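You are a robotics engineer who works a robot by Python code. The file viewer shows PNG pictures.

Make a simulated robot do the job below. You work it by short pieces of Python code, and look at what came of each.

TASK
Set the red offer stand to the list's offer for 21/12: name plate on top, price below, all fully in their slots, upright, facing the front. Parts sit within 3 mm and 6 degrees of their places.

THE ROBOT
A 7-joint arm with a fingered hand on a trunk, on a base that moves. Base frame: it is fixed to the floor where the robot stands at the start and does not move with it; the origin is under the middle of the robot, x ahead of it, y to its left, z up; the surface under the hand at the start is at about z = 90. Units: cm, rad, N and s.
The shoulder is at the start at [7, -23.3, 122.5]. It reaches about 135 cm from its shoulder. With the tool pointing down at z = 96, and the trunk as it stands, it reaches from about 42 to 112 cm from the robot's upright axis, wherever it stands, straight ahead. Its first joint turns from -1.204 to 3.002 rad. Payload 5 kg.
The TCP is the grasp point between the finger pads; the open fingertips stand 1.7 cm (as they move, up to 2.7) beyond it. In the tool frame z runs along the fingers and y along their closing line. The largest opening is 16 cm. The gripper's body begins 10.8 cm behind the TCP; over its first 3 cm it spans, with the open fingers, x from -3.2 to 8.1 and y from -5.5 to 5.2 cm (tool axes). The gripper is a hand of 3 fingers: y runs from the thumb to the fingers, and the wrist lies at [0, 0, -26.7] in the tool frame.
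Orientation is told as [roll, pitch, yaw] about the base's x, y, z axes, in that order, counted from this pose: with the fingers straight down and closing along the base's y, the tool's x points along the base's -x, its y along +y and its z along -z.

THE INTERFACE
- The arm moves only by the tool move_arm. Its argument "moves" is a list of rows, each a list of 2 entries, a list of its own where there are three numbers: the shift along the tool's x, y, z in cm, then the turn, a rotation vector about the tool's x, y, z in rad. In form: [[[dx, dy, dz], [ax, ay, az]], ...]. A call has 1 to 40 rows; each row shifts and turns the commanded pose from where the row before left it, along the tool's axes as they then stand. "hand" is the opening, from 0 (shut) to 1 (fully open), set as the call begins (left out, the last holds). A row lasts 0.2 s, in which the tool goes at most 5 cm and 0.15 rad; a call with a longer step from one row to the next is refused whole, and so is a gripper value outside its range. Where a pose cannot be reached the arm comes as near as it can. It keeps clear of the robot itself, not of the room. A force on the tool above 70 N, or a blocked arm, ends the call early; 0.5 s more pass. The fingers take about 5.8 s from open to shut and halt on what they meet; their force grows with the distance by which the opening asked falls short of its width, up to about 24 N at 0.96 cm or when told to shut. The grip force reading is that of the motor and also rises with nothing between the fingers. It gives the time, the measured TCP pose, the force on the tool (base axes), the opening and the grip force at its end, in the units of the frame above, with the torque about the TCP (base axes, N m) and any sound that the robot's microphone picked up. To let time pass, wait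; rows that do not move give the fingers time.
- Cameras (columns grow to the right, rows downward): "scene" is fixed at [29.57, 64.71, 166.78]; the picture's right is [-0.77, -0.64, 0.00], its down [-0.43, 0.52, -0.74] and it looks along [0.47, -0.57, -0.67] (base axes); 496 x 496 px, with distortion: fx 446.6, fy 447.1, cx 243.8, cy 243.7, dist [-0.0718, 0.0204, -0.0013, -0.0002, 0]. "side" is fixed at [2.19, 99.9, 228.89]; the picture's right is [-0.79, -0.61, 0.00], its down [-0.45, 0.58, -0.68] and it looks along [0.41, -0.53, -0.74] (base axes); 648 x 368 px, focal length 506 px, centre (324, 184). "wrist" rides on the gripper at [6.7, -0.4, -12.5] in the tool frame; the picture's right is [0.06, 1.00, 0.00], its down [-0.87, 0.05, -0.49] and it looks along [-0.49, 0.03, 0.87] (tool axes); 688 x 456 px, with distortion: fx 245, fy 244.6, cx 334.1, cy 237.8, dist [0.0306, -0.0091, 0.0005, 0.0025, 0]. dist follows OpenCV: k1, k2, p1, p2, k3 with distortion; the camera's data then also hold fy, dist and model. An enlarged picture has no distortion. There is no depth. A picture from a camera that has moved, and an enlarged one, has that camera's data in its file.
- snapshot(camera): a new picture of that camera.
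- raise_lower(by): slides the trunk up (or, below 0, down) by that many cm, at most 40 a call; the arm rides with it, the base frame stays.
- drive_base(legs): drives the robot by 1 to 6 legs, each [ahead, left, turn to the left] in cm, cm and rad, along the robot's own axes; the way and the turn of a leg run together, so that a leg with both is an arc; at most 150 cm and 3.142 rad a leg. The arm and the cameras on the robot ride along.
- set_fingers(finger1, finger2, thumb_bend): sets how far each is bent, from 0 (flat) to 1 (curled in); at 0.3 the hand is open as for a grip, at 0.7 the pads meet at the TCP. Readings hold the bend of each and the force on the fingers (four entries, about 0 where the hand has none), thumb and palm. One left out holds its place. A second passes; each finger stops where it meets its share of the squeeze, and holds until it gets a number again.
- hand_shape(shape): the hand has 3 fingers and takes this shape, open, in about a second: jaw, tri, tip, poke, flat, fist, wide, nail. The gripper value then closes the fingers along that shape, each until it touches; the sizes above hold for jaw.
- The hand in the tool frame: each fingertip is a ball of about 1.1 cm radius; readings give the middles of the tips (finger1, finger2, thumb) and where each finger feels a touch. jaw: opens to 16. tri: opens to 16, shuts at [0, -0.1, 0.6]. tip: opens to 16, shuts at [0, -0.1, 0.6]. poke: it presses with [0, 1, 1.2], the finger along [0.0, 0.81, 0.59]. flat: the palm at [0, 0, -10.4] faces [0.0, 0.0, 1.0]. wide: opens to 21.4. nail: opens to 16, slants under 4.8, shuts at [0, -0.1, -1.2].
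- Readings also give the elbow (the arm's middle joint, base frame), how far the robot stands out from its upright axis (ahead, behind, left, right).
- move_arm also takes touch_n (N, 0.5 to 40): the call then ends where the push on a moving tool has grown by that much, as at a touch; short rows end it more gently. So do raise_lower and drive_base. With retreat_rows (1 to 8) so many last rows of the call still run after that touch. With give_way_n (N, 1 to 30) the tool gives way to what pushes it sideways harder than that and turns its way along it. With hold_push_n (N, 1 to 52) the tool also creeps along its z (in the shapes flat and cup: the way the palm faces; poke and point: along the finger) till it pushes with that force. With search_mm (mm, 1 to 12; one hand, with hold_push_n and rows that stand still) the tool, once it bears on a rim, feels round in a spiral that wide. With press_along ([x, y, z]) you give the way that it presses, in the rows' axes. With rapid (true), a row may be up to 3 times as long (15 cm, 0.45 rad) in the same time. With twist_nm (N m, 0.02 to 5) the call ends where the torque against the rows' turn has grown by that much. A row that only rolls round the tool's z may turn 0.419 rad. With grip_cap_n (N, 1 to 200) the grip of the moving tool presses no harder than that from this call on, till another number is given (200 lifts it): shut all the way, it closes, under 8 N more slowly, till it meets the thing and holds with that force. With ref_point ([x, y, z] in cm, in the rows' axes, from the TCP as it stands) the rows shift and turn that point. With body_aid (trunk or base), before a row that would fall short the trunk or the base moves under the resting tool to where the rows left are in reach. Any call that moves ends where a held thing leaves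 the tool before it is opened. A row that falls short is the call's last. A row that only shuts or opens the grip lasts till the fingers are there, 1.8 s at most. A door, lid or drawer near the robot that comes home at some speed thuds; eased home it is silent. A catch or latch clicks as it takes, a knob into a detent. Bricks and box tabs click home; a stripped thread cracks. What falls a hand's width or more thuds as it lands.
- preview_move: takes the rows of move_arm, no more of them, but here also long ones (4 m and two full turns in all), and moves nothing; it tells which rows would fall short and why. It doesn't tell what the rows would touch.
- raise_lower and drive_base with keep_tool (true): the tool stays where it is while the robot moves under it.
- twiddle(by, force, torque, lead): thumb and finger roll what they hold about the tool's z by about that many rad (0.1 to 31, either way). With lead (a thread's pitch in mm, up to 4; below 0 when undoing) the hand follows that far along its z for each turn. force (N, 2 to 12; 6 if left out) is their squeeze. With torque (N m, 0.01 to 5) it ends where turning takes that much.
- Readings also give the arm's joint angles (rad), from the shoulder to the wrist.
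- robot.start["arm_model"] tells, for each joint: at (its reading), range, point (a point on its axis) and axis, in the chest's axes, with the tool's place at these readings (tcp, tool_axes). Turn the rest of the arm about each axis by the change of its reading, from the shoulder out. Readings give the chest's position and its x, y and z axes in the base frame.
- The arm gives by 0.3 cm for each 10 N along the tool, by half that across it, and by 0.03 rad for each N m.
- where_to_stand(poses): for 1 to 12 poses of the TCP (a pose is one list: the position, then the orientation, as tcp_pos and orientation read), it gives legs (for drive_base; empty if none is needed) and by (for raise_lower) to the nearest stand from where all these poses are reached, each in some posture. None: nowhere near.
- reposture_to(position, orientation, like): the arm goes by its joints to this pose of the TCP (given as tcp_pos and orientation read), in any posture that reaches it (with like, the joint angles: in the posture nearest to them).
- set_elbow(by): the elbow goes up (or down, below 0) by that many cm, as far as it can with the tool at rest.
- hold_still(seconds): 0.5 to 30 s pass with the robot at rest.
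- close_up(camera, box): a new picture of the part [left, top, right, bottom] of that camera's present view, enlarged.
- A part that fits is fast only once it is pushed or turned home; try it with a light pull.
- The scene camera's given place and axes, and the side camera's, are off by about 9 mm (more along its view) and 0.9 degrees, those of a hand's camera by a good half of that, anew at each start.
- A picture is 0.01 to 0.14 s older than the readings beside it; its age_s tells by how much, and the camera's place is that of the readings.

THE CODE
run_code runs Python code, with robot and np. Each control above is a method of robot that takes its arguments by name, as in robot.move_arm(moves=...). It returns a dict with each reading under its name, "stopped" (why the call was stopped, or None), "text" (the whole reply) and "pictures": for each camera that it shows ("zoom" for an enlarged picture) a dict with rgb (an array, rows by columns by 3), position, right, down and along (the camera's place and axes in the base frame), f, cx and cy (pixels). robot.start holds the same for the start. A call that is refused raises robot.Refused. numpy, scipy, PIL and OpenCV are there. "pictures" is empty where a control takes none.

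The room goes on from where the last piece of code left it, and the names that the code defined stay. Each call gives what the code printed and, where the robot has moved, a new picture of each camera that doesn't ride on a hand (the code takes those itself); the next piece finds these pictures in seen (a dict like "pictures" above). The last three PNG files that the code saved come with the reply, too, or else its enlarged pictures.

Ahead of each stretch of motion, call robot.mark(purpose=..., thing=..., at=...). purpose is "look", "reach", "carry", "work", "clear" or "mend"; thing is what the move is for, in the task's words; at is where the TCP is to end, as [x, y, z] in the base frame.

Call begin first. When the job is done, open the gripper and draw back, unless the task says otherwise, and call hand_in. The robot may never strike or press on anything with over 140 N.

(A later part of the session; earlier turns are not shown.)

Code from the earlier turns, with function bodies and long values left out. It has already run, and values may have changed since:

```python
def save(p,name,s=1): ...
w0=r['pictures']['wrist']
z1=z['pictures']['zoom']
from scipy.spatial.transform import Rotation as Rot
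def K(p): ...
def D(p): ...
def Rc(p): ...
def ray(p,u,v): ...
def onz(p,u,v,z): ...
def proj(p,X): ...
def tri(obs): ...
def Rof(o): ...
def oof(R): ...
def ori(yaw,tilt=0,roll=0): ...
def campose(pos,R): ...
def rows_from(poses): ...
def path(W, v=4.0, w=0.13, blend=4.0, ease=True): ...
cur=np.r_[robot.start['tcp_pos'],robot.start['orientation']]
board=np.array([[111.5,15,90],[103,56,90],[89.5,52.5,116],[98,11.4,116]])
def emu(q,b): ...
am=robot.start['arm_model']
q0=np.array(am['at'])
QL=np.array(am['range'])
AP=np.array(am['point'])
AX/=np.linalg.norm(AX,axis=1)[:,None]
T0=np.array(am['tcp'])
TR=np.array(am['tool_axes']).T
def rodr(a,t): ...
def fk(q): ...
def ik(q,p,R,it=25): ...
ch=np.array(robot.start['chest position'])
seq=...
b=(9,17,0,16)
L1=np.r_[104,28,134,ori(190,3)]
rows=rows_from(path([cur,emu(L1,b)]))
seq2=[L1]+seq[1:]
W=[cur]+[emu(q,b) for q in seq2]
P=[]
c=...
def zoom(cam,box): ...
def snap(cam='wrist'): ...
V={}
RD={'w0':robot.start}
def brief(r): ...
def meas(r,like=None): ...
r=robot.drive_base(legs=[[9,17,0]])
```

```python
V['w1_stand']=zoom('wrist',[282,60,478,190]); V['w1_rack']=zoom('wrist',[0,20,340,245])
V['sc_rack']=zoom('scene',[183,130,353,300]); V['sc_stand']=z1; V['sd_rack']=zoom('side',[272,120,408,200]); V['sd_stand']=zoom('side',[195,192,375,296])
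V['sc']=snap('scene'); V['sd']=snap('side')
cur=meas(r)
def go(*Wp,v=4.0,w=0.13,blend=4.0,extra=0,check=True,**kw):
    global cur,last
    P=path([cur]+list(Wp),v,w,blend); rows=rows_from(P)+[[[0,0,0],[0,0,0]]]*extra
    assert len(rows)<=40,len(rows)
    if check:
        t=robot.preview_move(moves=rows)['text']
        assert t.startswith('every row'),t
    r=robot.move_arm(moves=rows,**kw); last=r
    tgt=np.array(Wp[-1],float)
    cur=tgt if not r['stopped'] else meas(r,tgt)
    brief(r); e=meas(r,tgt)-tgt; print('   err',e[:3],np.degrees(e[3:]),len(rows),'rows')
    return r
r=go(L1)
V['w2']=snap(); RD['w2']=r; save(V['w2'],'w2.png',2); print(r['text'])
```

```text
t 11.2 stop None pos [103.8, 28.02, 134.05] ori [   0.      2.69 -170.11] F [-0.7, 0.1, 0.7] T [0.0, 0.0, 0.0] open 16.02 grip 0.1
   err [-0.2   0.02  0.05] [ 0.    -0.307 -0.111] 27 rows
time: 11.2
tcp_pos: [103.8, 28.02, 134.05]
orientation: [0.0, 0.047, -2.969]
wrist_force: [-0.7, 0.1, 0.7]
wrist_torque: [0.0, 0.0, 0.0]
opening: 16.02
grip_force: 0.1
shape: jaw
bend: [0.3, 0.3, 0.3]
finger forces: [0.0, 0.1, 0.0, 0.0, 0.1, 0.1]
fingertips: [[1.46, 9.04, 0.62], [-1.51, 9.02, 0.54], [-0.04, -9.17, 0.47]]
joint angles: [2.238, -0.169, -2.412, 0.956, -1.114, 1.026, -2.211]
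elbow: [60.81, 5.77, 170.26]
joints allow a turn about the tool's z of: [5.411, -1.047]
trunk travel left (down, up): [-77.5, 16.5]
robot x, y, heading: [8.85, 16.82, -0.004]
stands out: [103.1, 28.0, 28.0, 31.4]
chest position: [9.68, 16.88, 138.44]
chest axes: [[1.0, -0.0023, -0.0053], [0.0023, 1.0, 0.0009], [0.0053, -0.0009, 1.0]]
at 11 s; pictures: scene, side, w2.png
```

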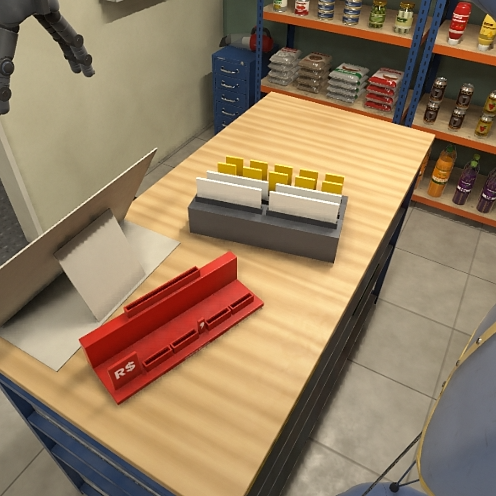

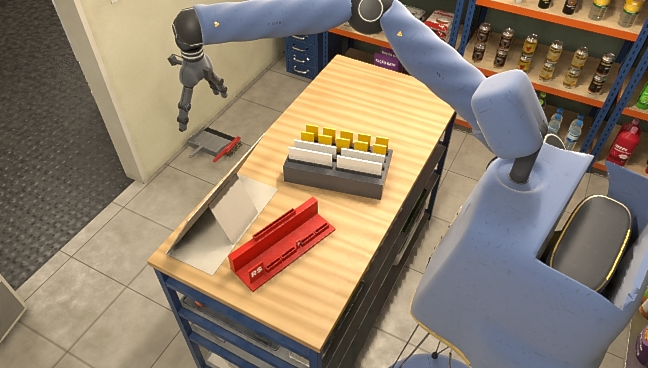

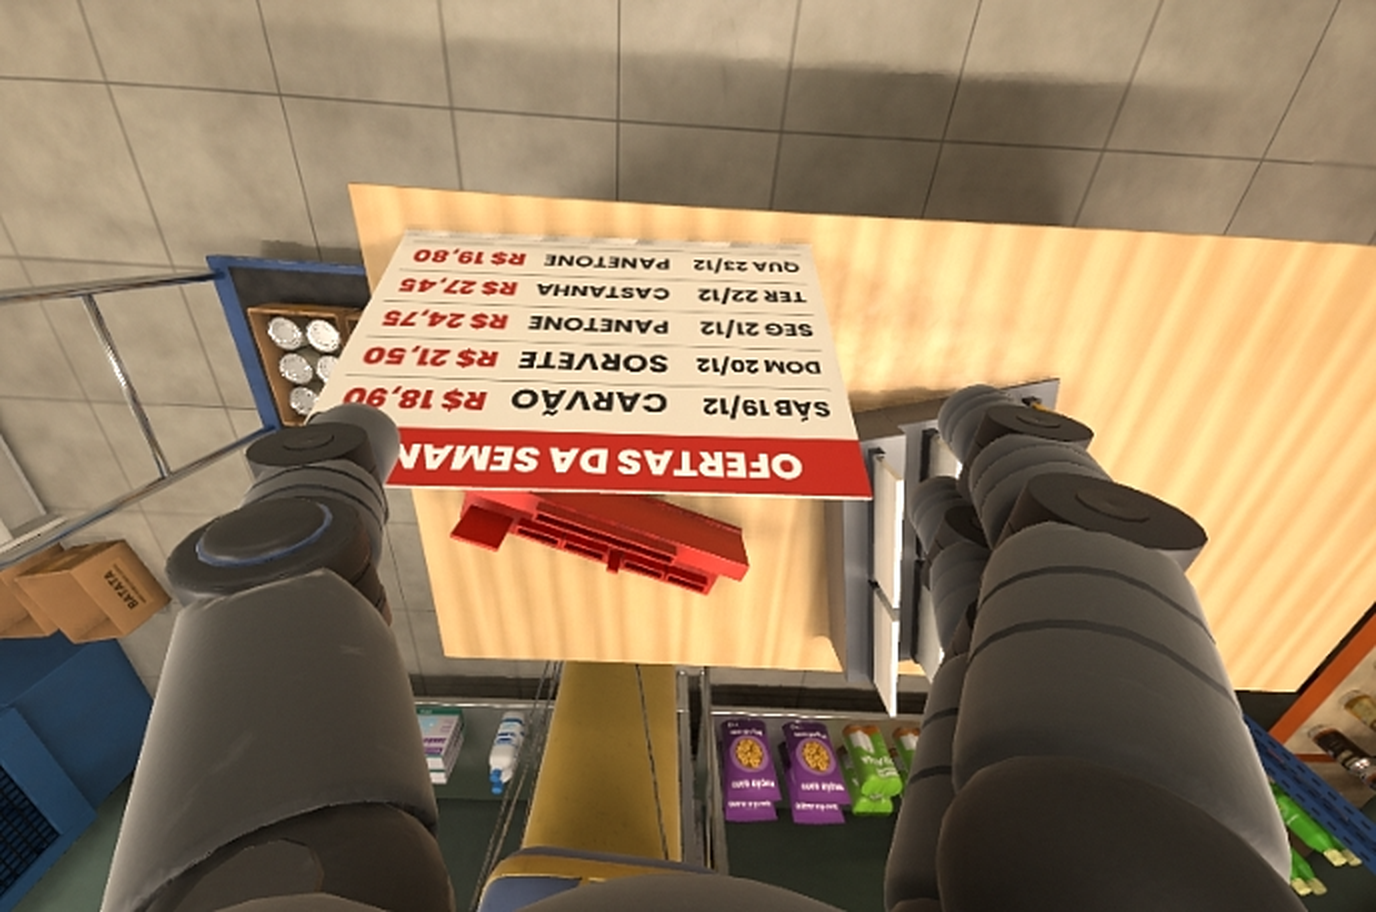

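```python
V['w2_list']=zoom('wrist',[145,90,445,289]); save(V['w2_list']['rgb'][::-1,::-1],'list.png',2)
V['w2_stand']=zoom('wrist',[215,215,385,328])
V['w2_rack']=zoom('wrist',[340,180,620,366])
save(V['sc_rack'],'a.png',3); save(V['w1_rack'],'b.png',2)
```

```text
at 11 s; pictures: list.png, a.png, b.png
```

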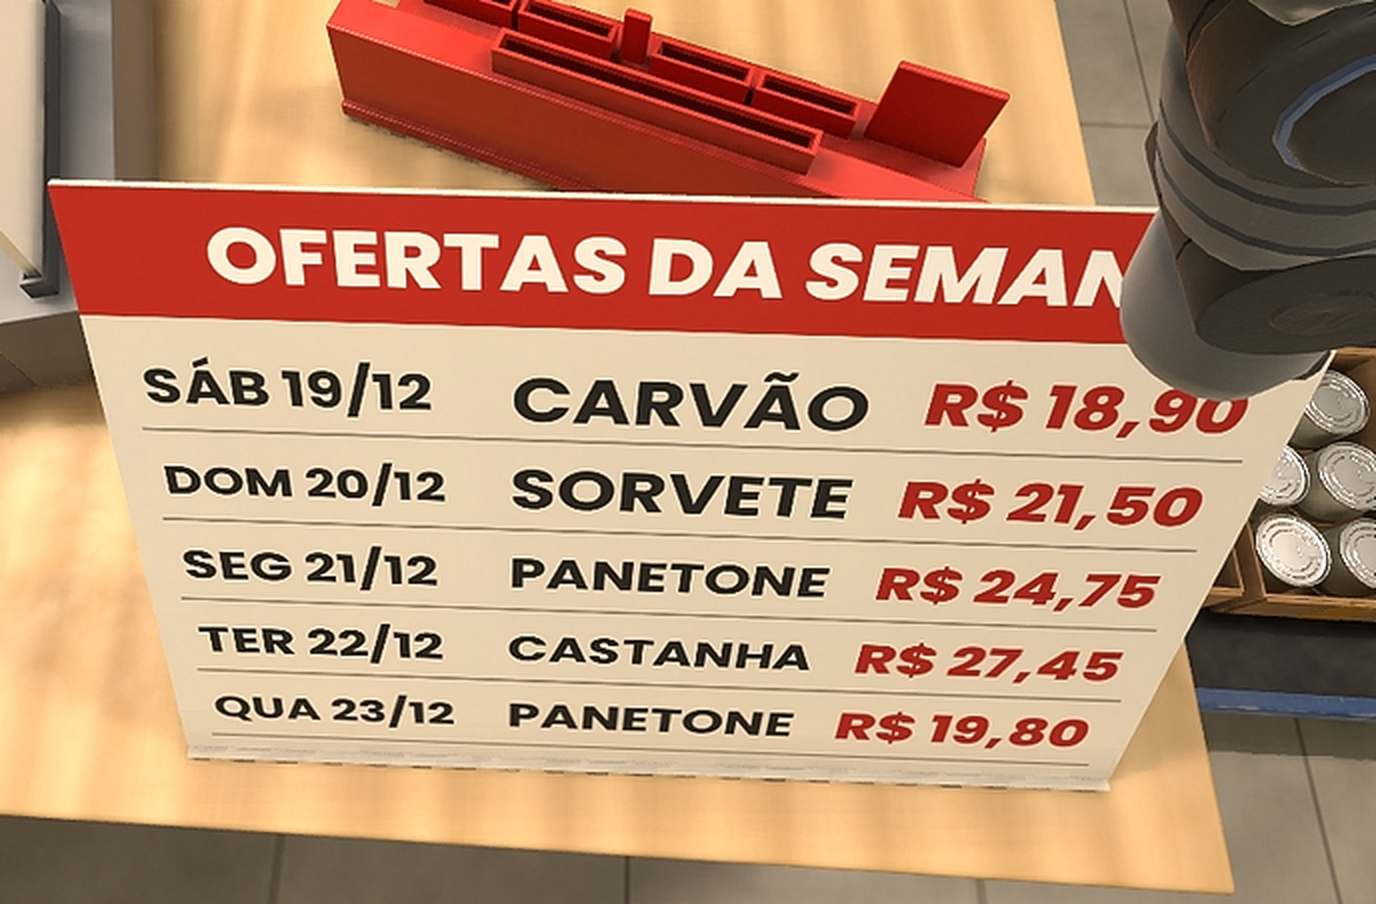

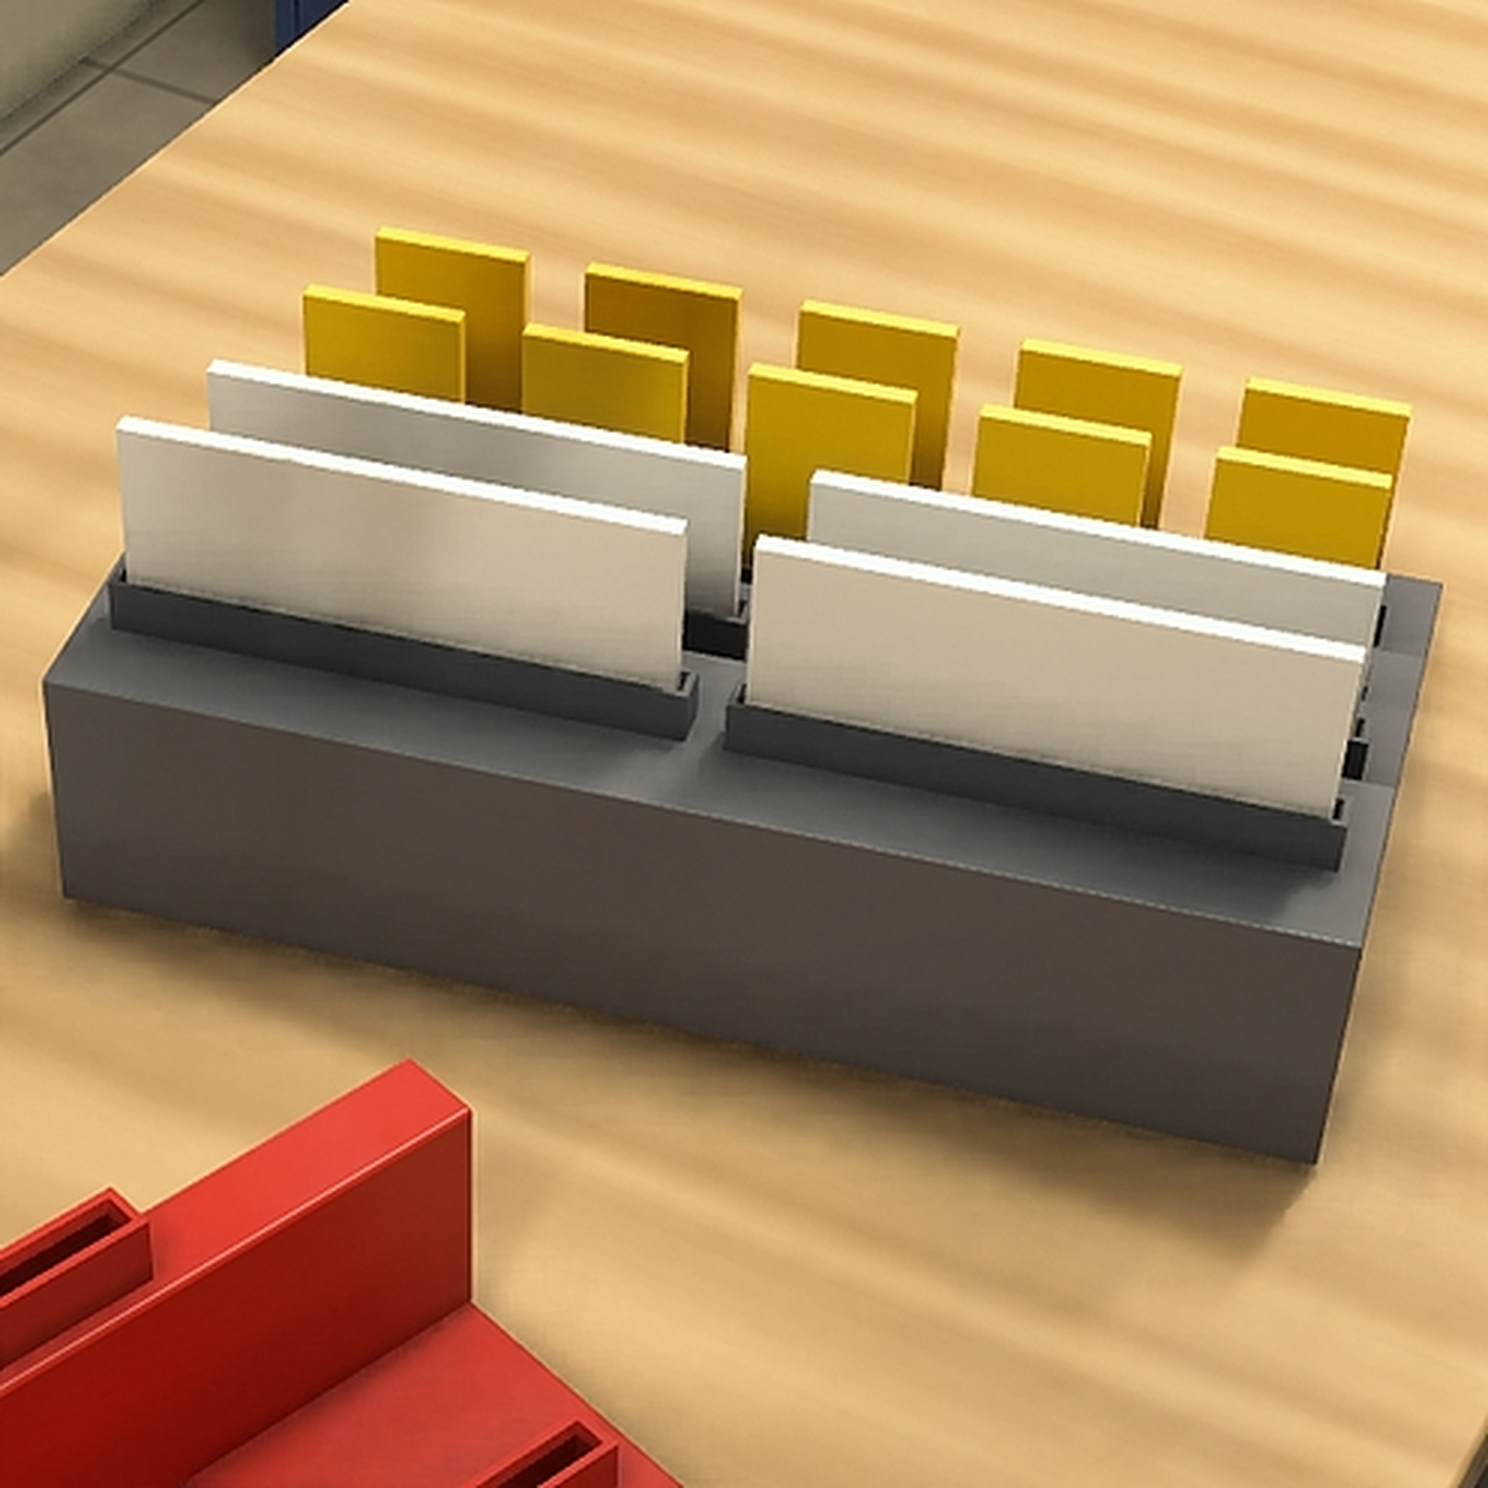

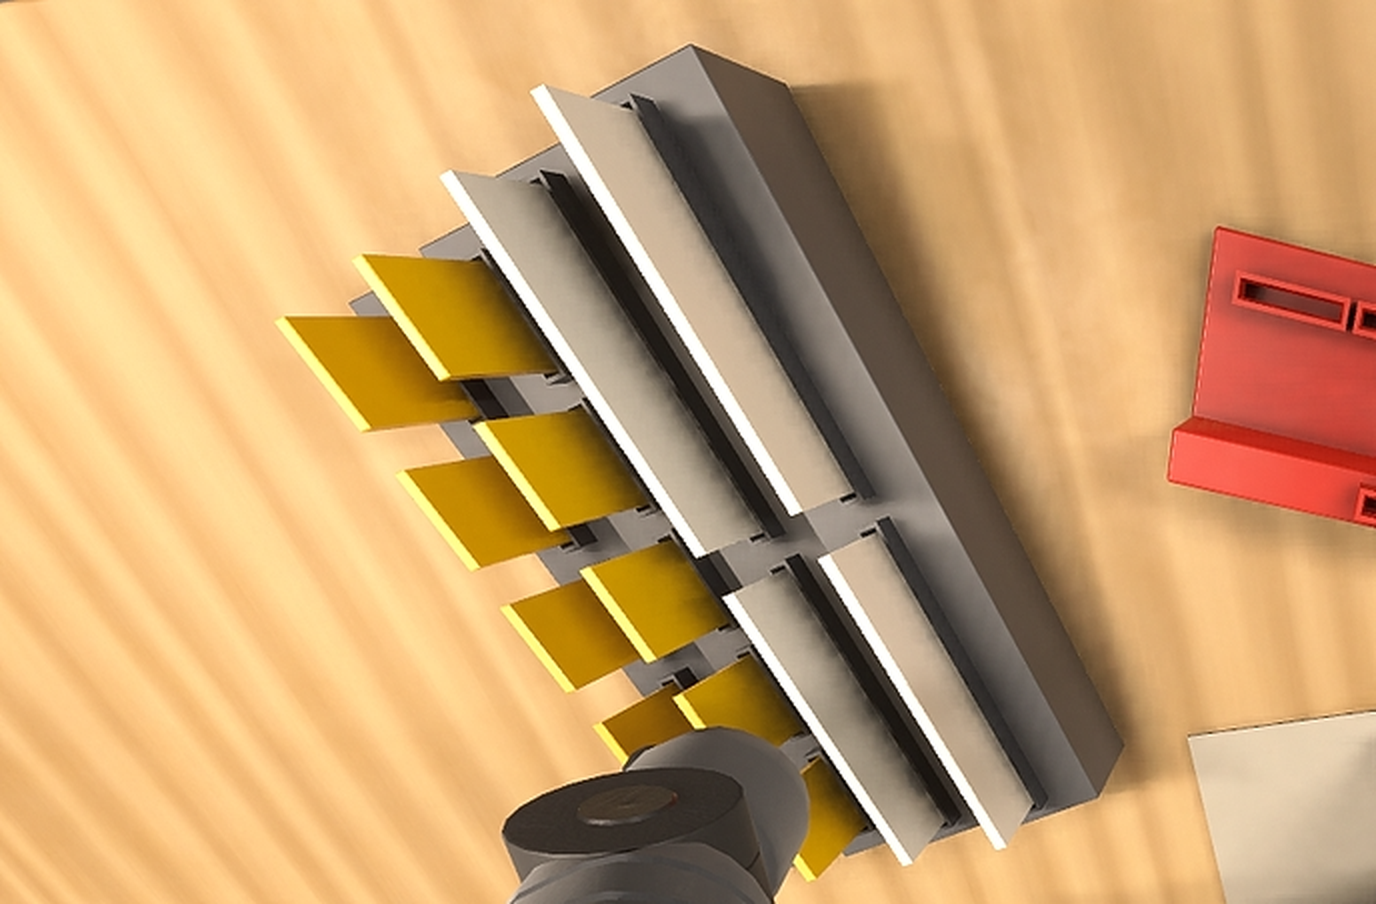

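```python
a=V['sc_rack']; b_=V['w1_rack']
pts=[((1365,650),(540,87)),((122,420),(998,848)),((1410,408),(282,318)),((308,288),(810,879))]
RK=[]
for (u,v),(u2,v2) in pts:
    X,e=tri([(a,u/3,v/3),(b_,u2/2,v2/2)]); RK.append(X); print(X,e)
RK.append(RK[2]+RK[1]-RK[0]); RK=np.array(RK); RK=np.vstack([RK,RK-[0,0,6]])
for L2 in [np.r_[88,-27,120,ori(125,0)],np.r_[88,-28,118,ori(120,-5)],np.r_[90,-28,120,ori(130,-5)]]:
    c=campose(L2[:3],Rof(L2[3:])); print(c['position'],proj(c,RK).round().tolist())
    print(robot.preview_move(moves=rows_from(path([cur,L2])))['text'].split('\n')[0])
```

```text
[ 63.147  -9.364 106.97 ] [np.float64(0.18947222625830387), np.float64(0.18947222625829171)]
[ 93.08    3.954 107.729] [np.float64(0.7260323435477725), np.float64(0.7260323435477657)]
[ 71.28  -26.989 101.594] [np.float64(0.03302797449045458), np.float64(0.03302797449043589)]
[ 97.012  -7.49  104.84 ] [np.float64(0.5739139837832027), np.float64(0.5739139837831984)]
[ 92.171 -32.259 132.5  ] [[387.0, 354.0], [171.0, 322.0], [425.0, 236.0], [187.0, 243.0], [184.0, 181.0], [380.0, 324.0], [192.0, 293.0], [413.0, 218.0], [208.0, 223.0], [206.0, 169.0]]
every row is in reach
[ 92.228 -34.524 129.868] [[399.0, 347.0], [185.0, 330.0], [434.0, 229.0], [189.0, 255.0], [178.0, 193.0], [392.0, 316.0], [204.0, 298.0], [421.0, 208.0], [209.0, 230.0], [201.0, 176.0]]
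every row is in reach
[ 95.297 -33.69  131.868] [[373.0, 345.0], [170.0, 306.0], [421.0, 242.0], [189.0, 233.0], [188.0, 172.0], [369.0, 317.0], [190.0, 278.0], [410.0, 221.0], [208.0, 211.0], [209.0, 157.0]]
every row is in reach
at 11 s; pictures: scene, side
```

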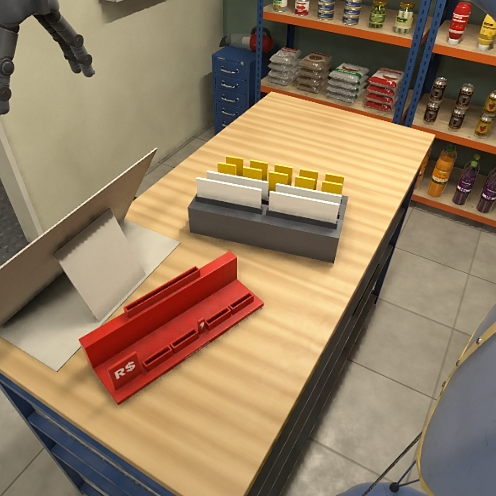

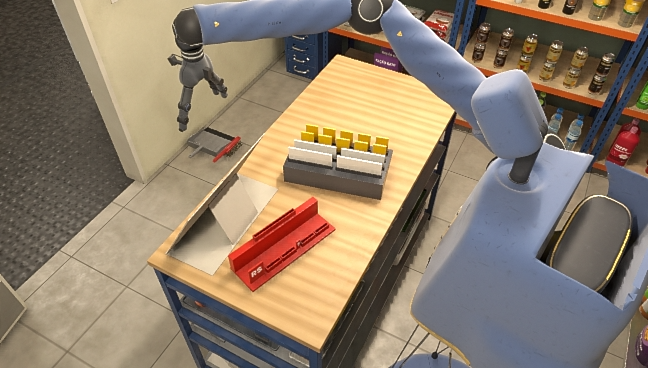

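```python
L2=np.r_[95,-28,121,ori(130,0)]
c=campose(L2[:3],Rof(L2[3:])); print(c['position'],proj(c,RK).round().tolist())
robot.mark(purpose='look',thing='name plates and digits in the rack',at=list(map(float,L2[:3])))
r=go(np.r_[100,0,130,ori(162,1)],L2,blend=10)
V['w3']=snap(); RD['w3']=r; save(V['w3'],'w3.png',2)
V['w3_rack']=zoom('wrist',[170,150,490,362]); save(V['w3_rack'],'a.png',2)
```

```text
[ 99.613 -32.875 133.5  ] [[392.0, 371.0], [199.0, 333.0], [437.0, 269.0], [224.0, 262.0], [228.0, 207.0], [386.0, 342.0], [216.0, 304.0], [425.0, 249.0], [239.0, 241.0], [243.0, 193.0]]
t 15.6 stop None pos [94.75, -28.01, 121.14] ori [  0.06  -0.11 130.12] F [-0.4, -0.2, -0.1] T [0.01, 0.0, 0.0] open 16.02 grip 0.1
   err [-0.25 -0.01  0.14] [ 0.057 -0.115  0.119] 16 rows
at 16 s; pictures: scene, side, w3.png, a.png
```

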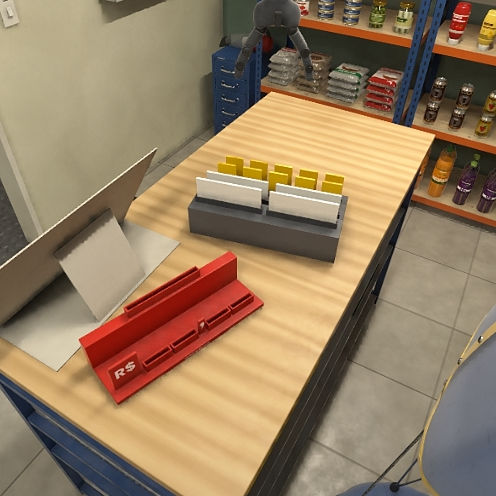

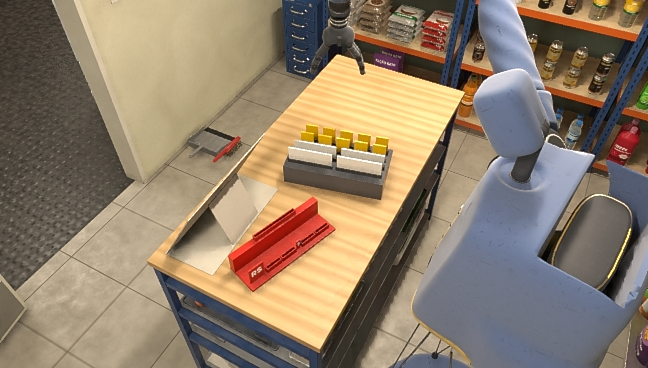

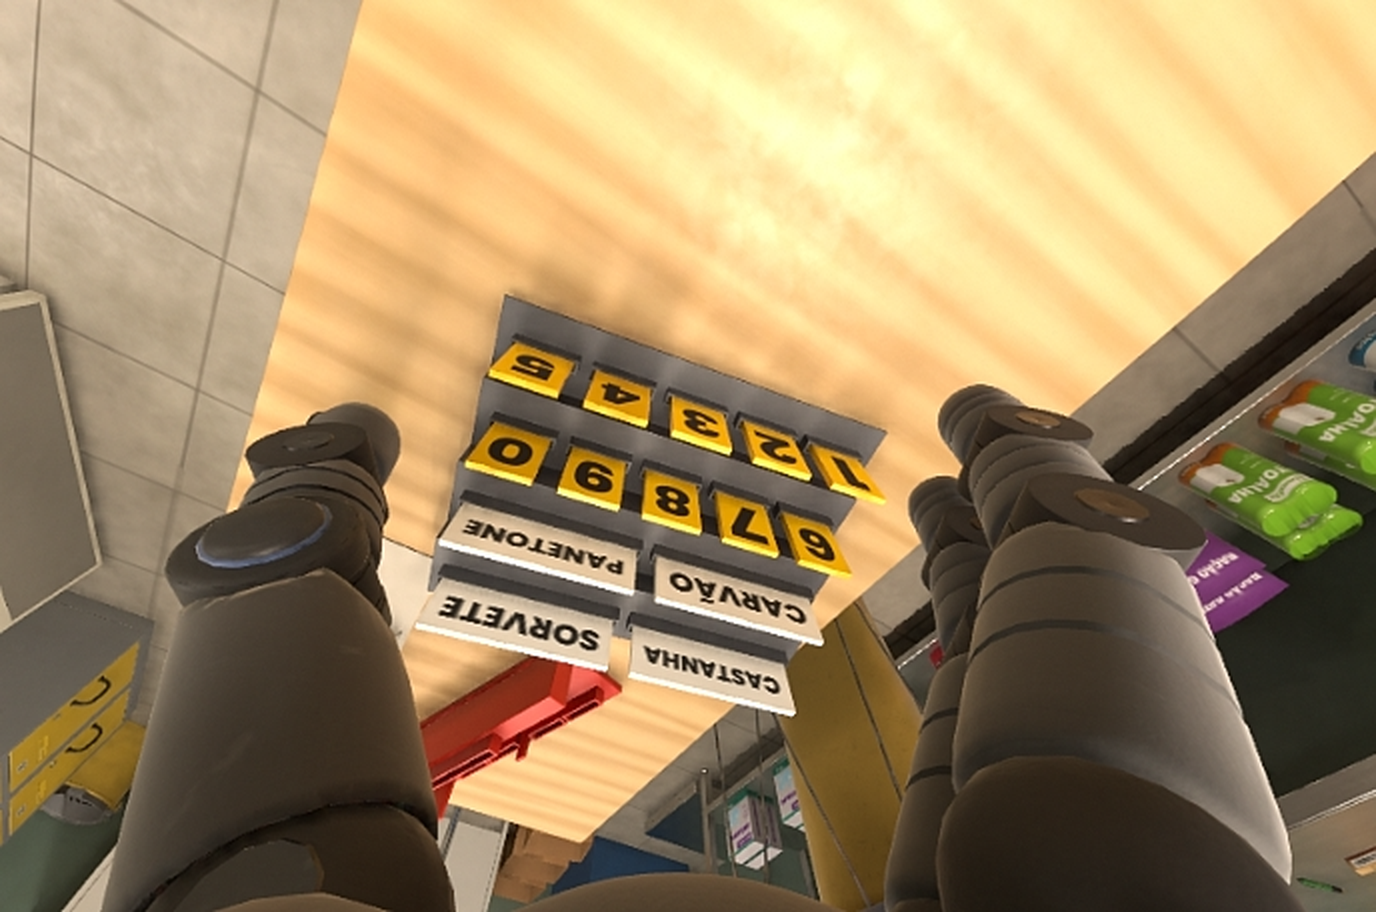

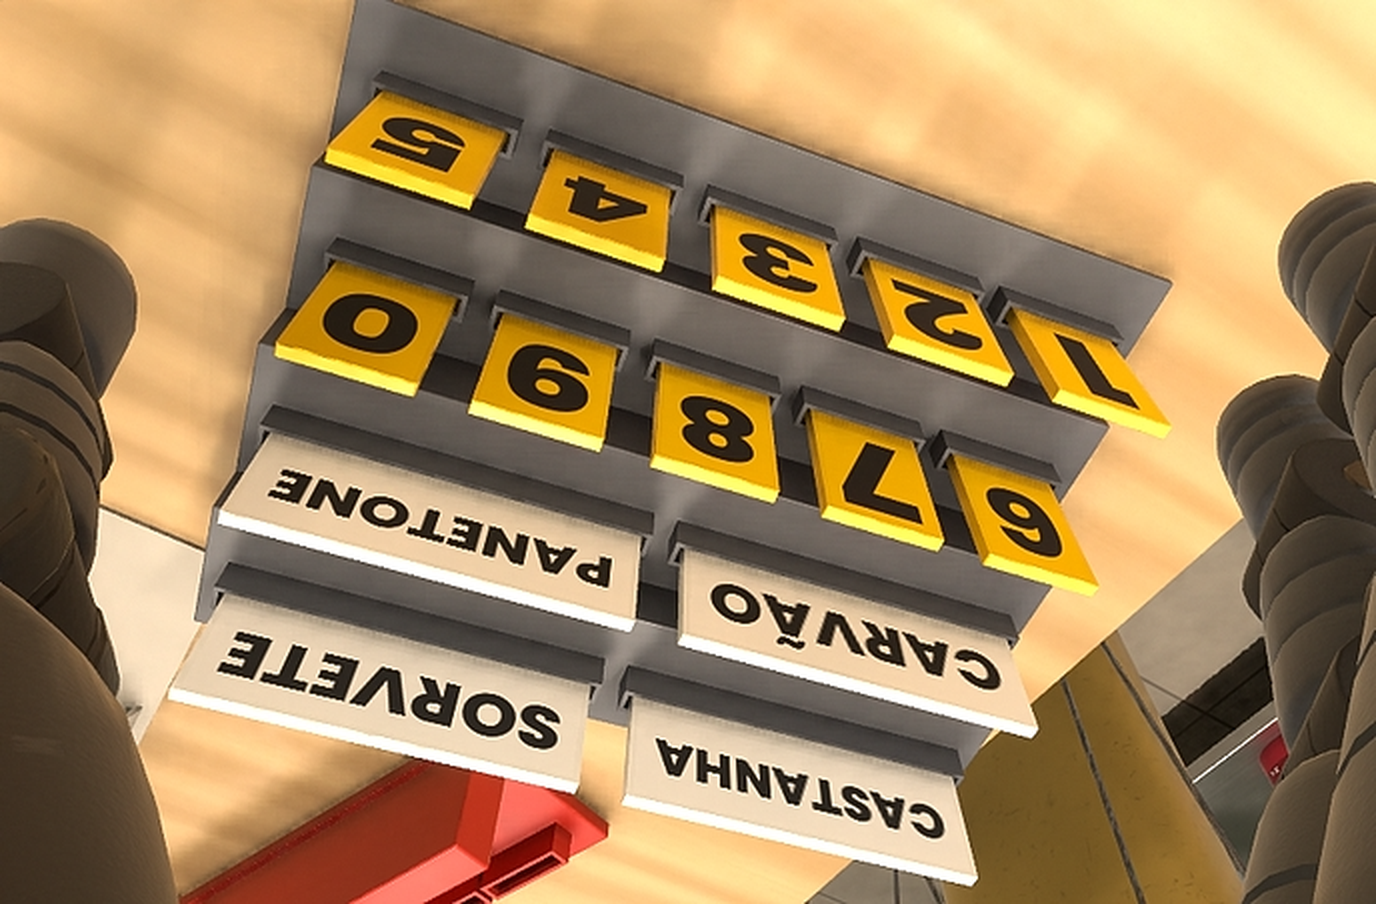

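```python
V['w3_a']=zoom('wrist',[215,140,385,253]); V['w3_b']=zoom('wrist',[310,185,480,298]); V['w3_c']=zoom('wrist',[195,232,365,345]); V['w3_stand']=zoom('wrist',[195,315,345,415])
V['sc_sa']=zoom('scene',[135,300,220,385]); V['sc_sb']=zoom('scene',[185,248,275,338]); V['sc_sc']=zoom('scene',[118,248,208,338]); V['sc_sd']=zoom('scene',[72,318,162,408])
V['sc_ra']=zoom('scene',[185,150,275,240]); V['sc_rb']=zoom('scene',[258,160,358,265])
save(V['w1_stand'],'a.png',2); save(V['w0_slots'],'b.png',2); save(V['sc_stand'],'c.png',3)
```

```text
at 16 s; pictures: a.png, b.png, c.png
```

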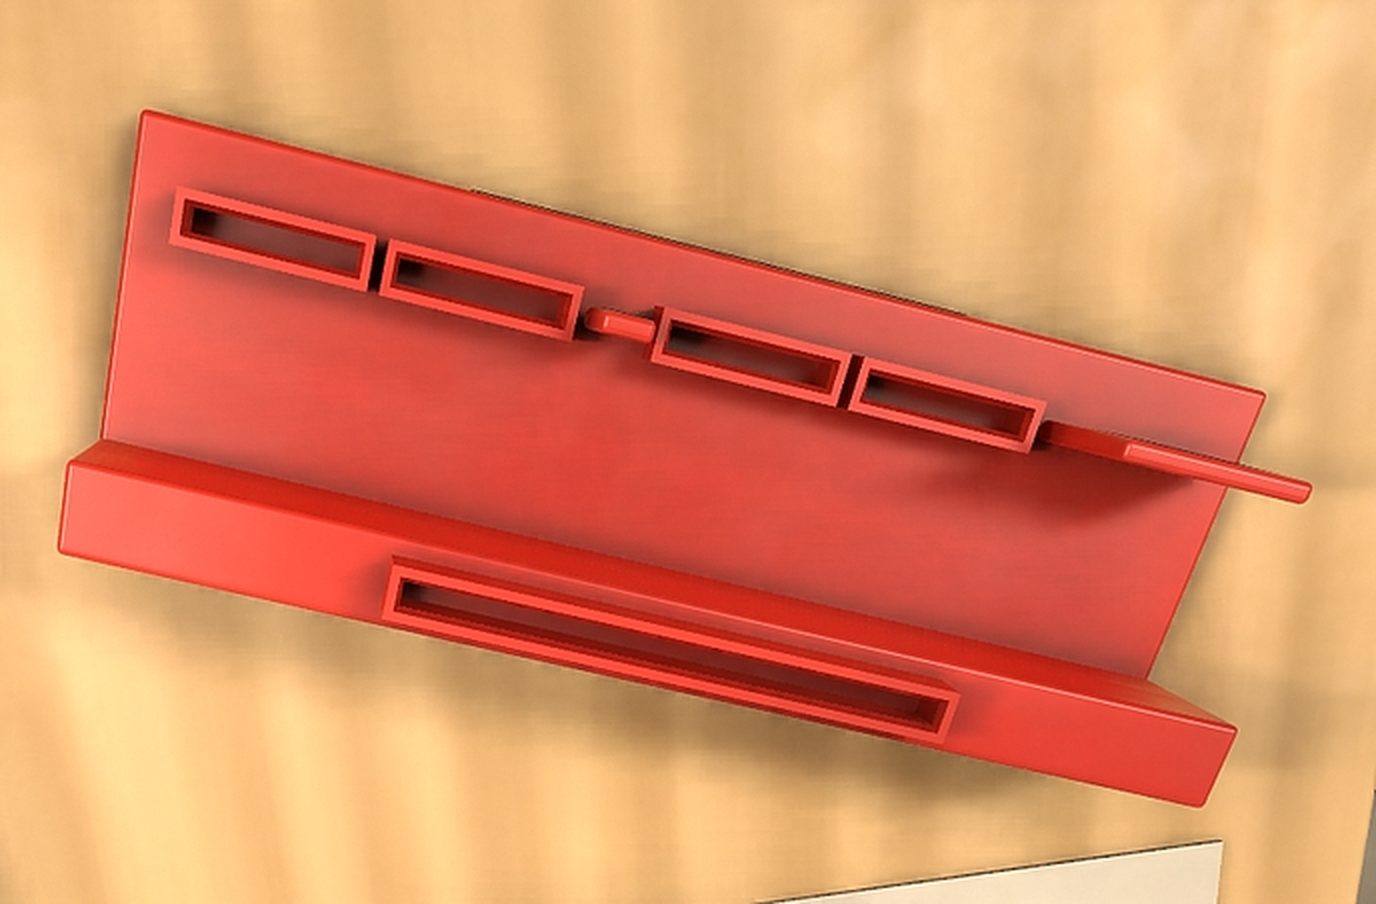

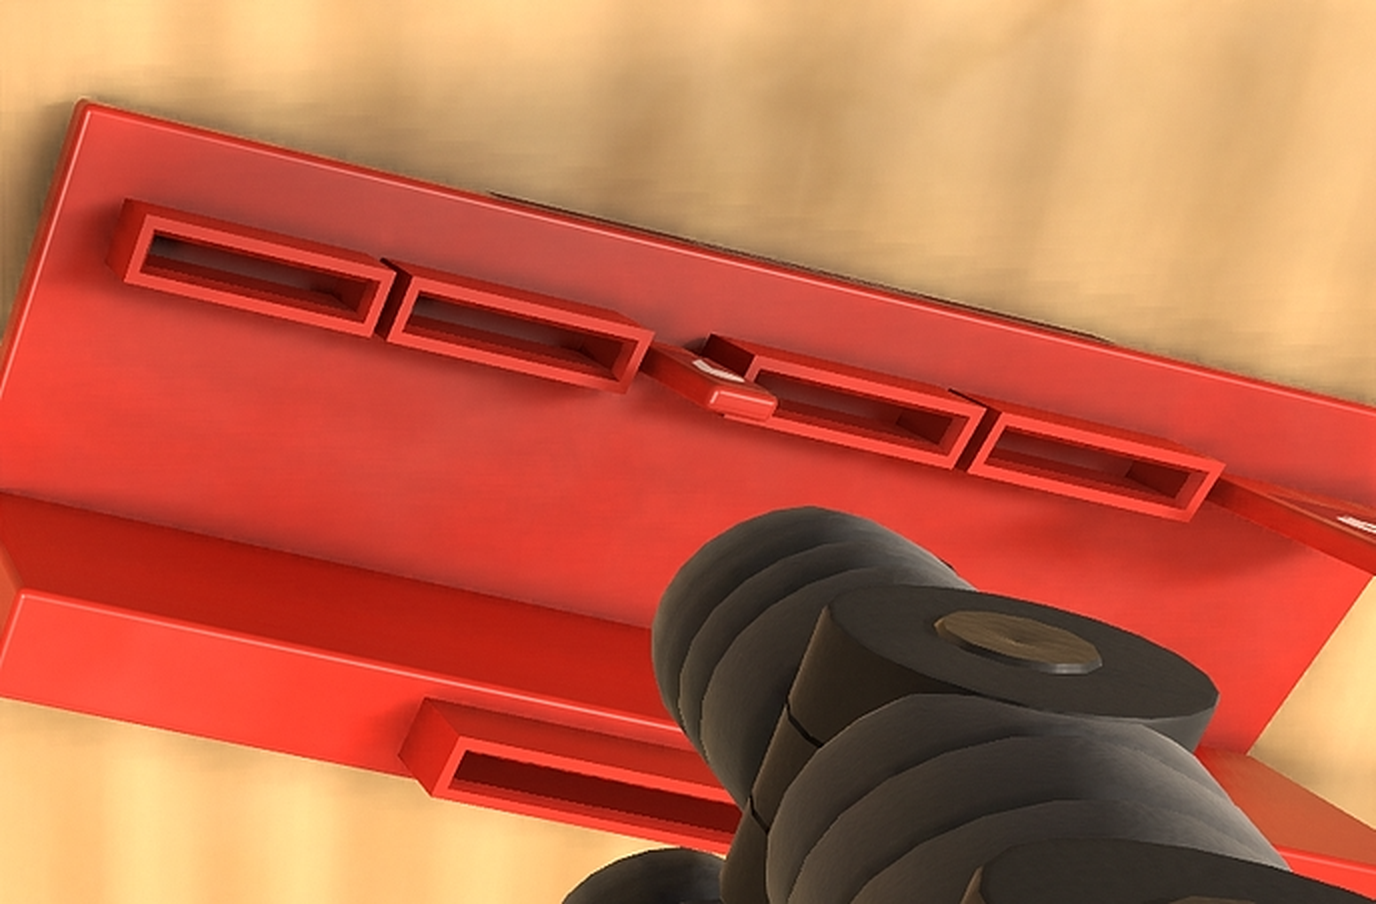

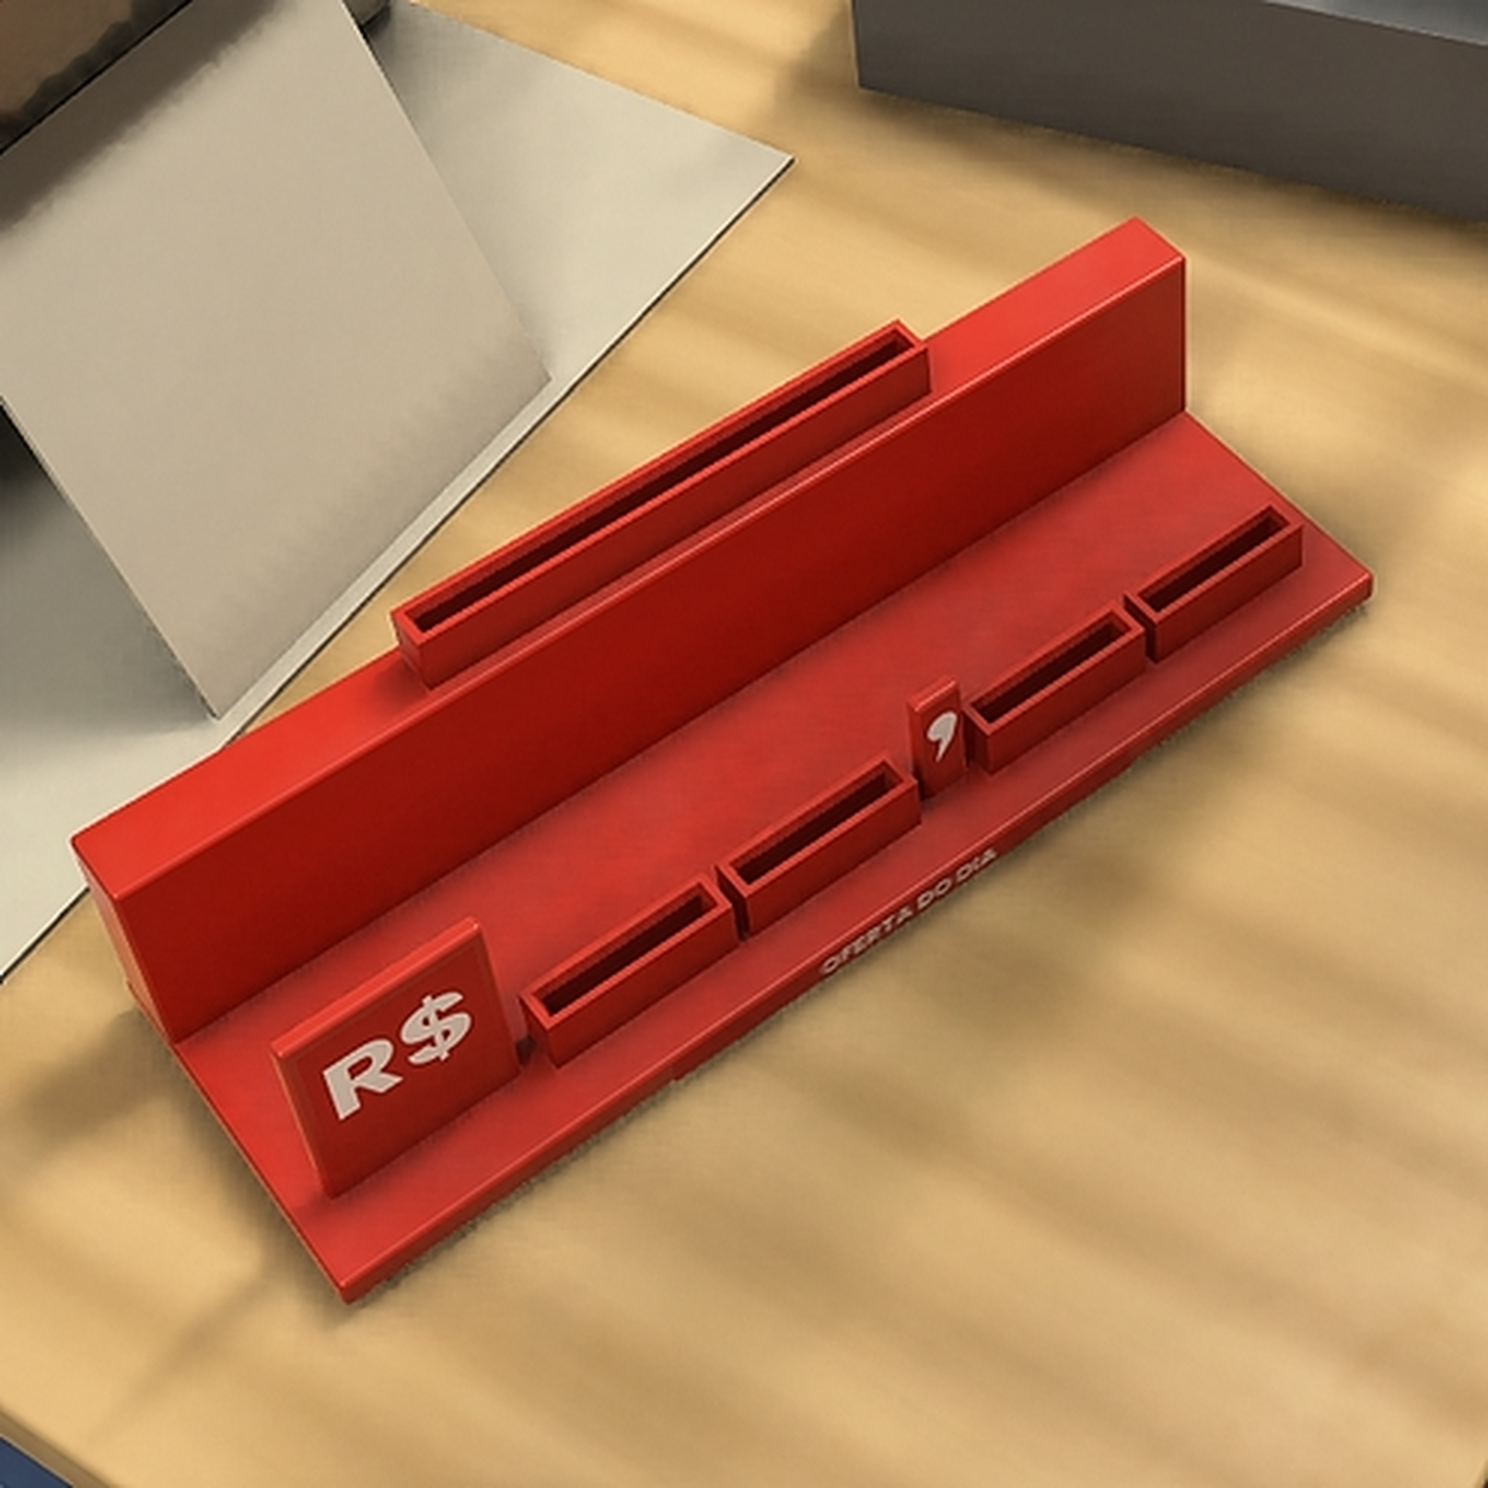

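```python
save(V['w0_rack'],'a.png',2); save(V['w2_stand'],'b.png',2); save(V['w3_stand'],'c.png',2)
```

```text
at 16 s; pictures: a.png, b.png, c.png
```

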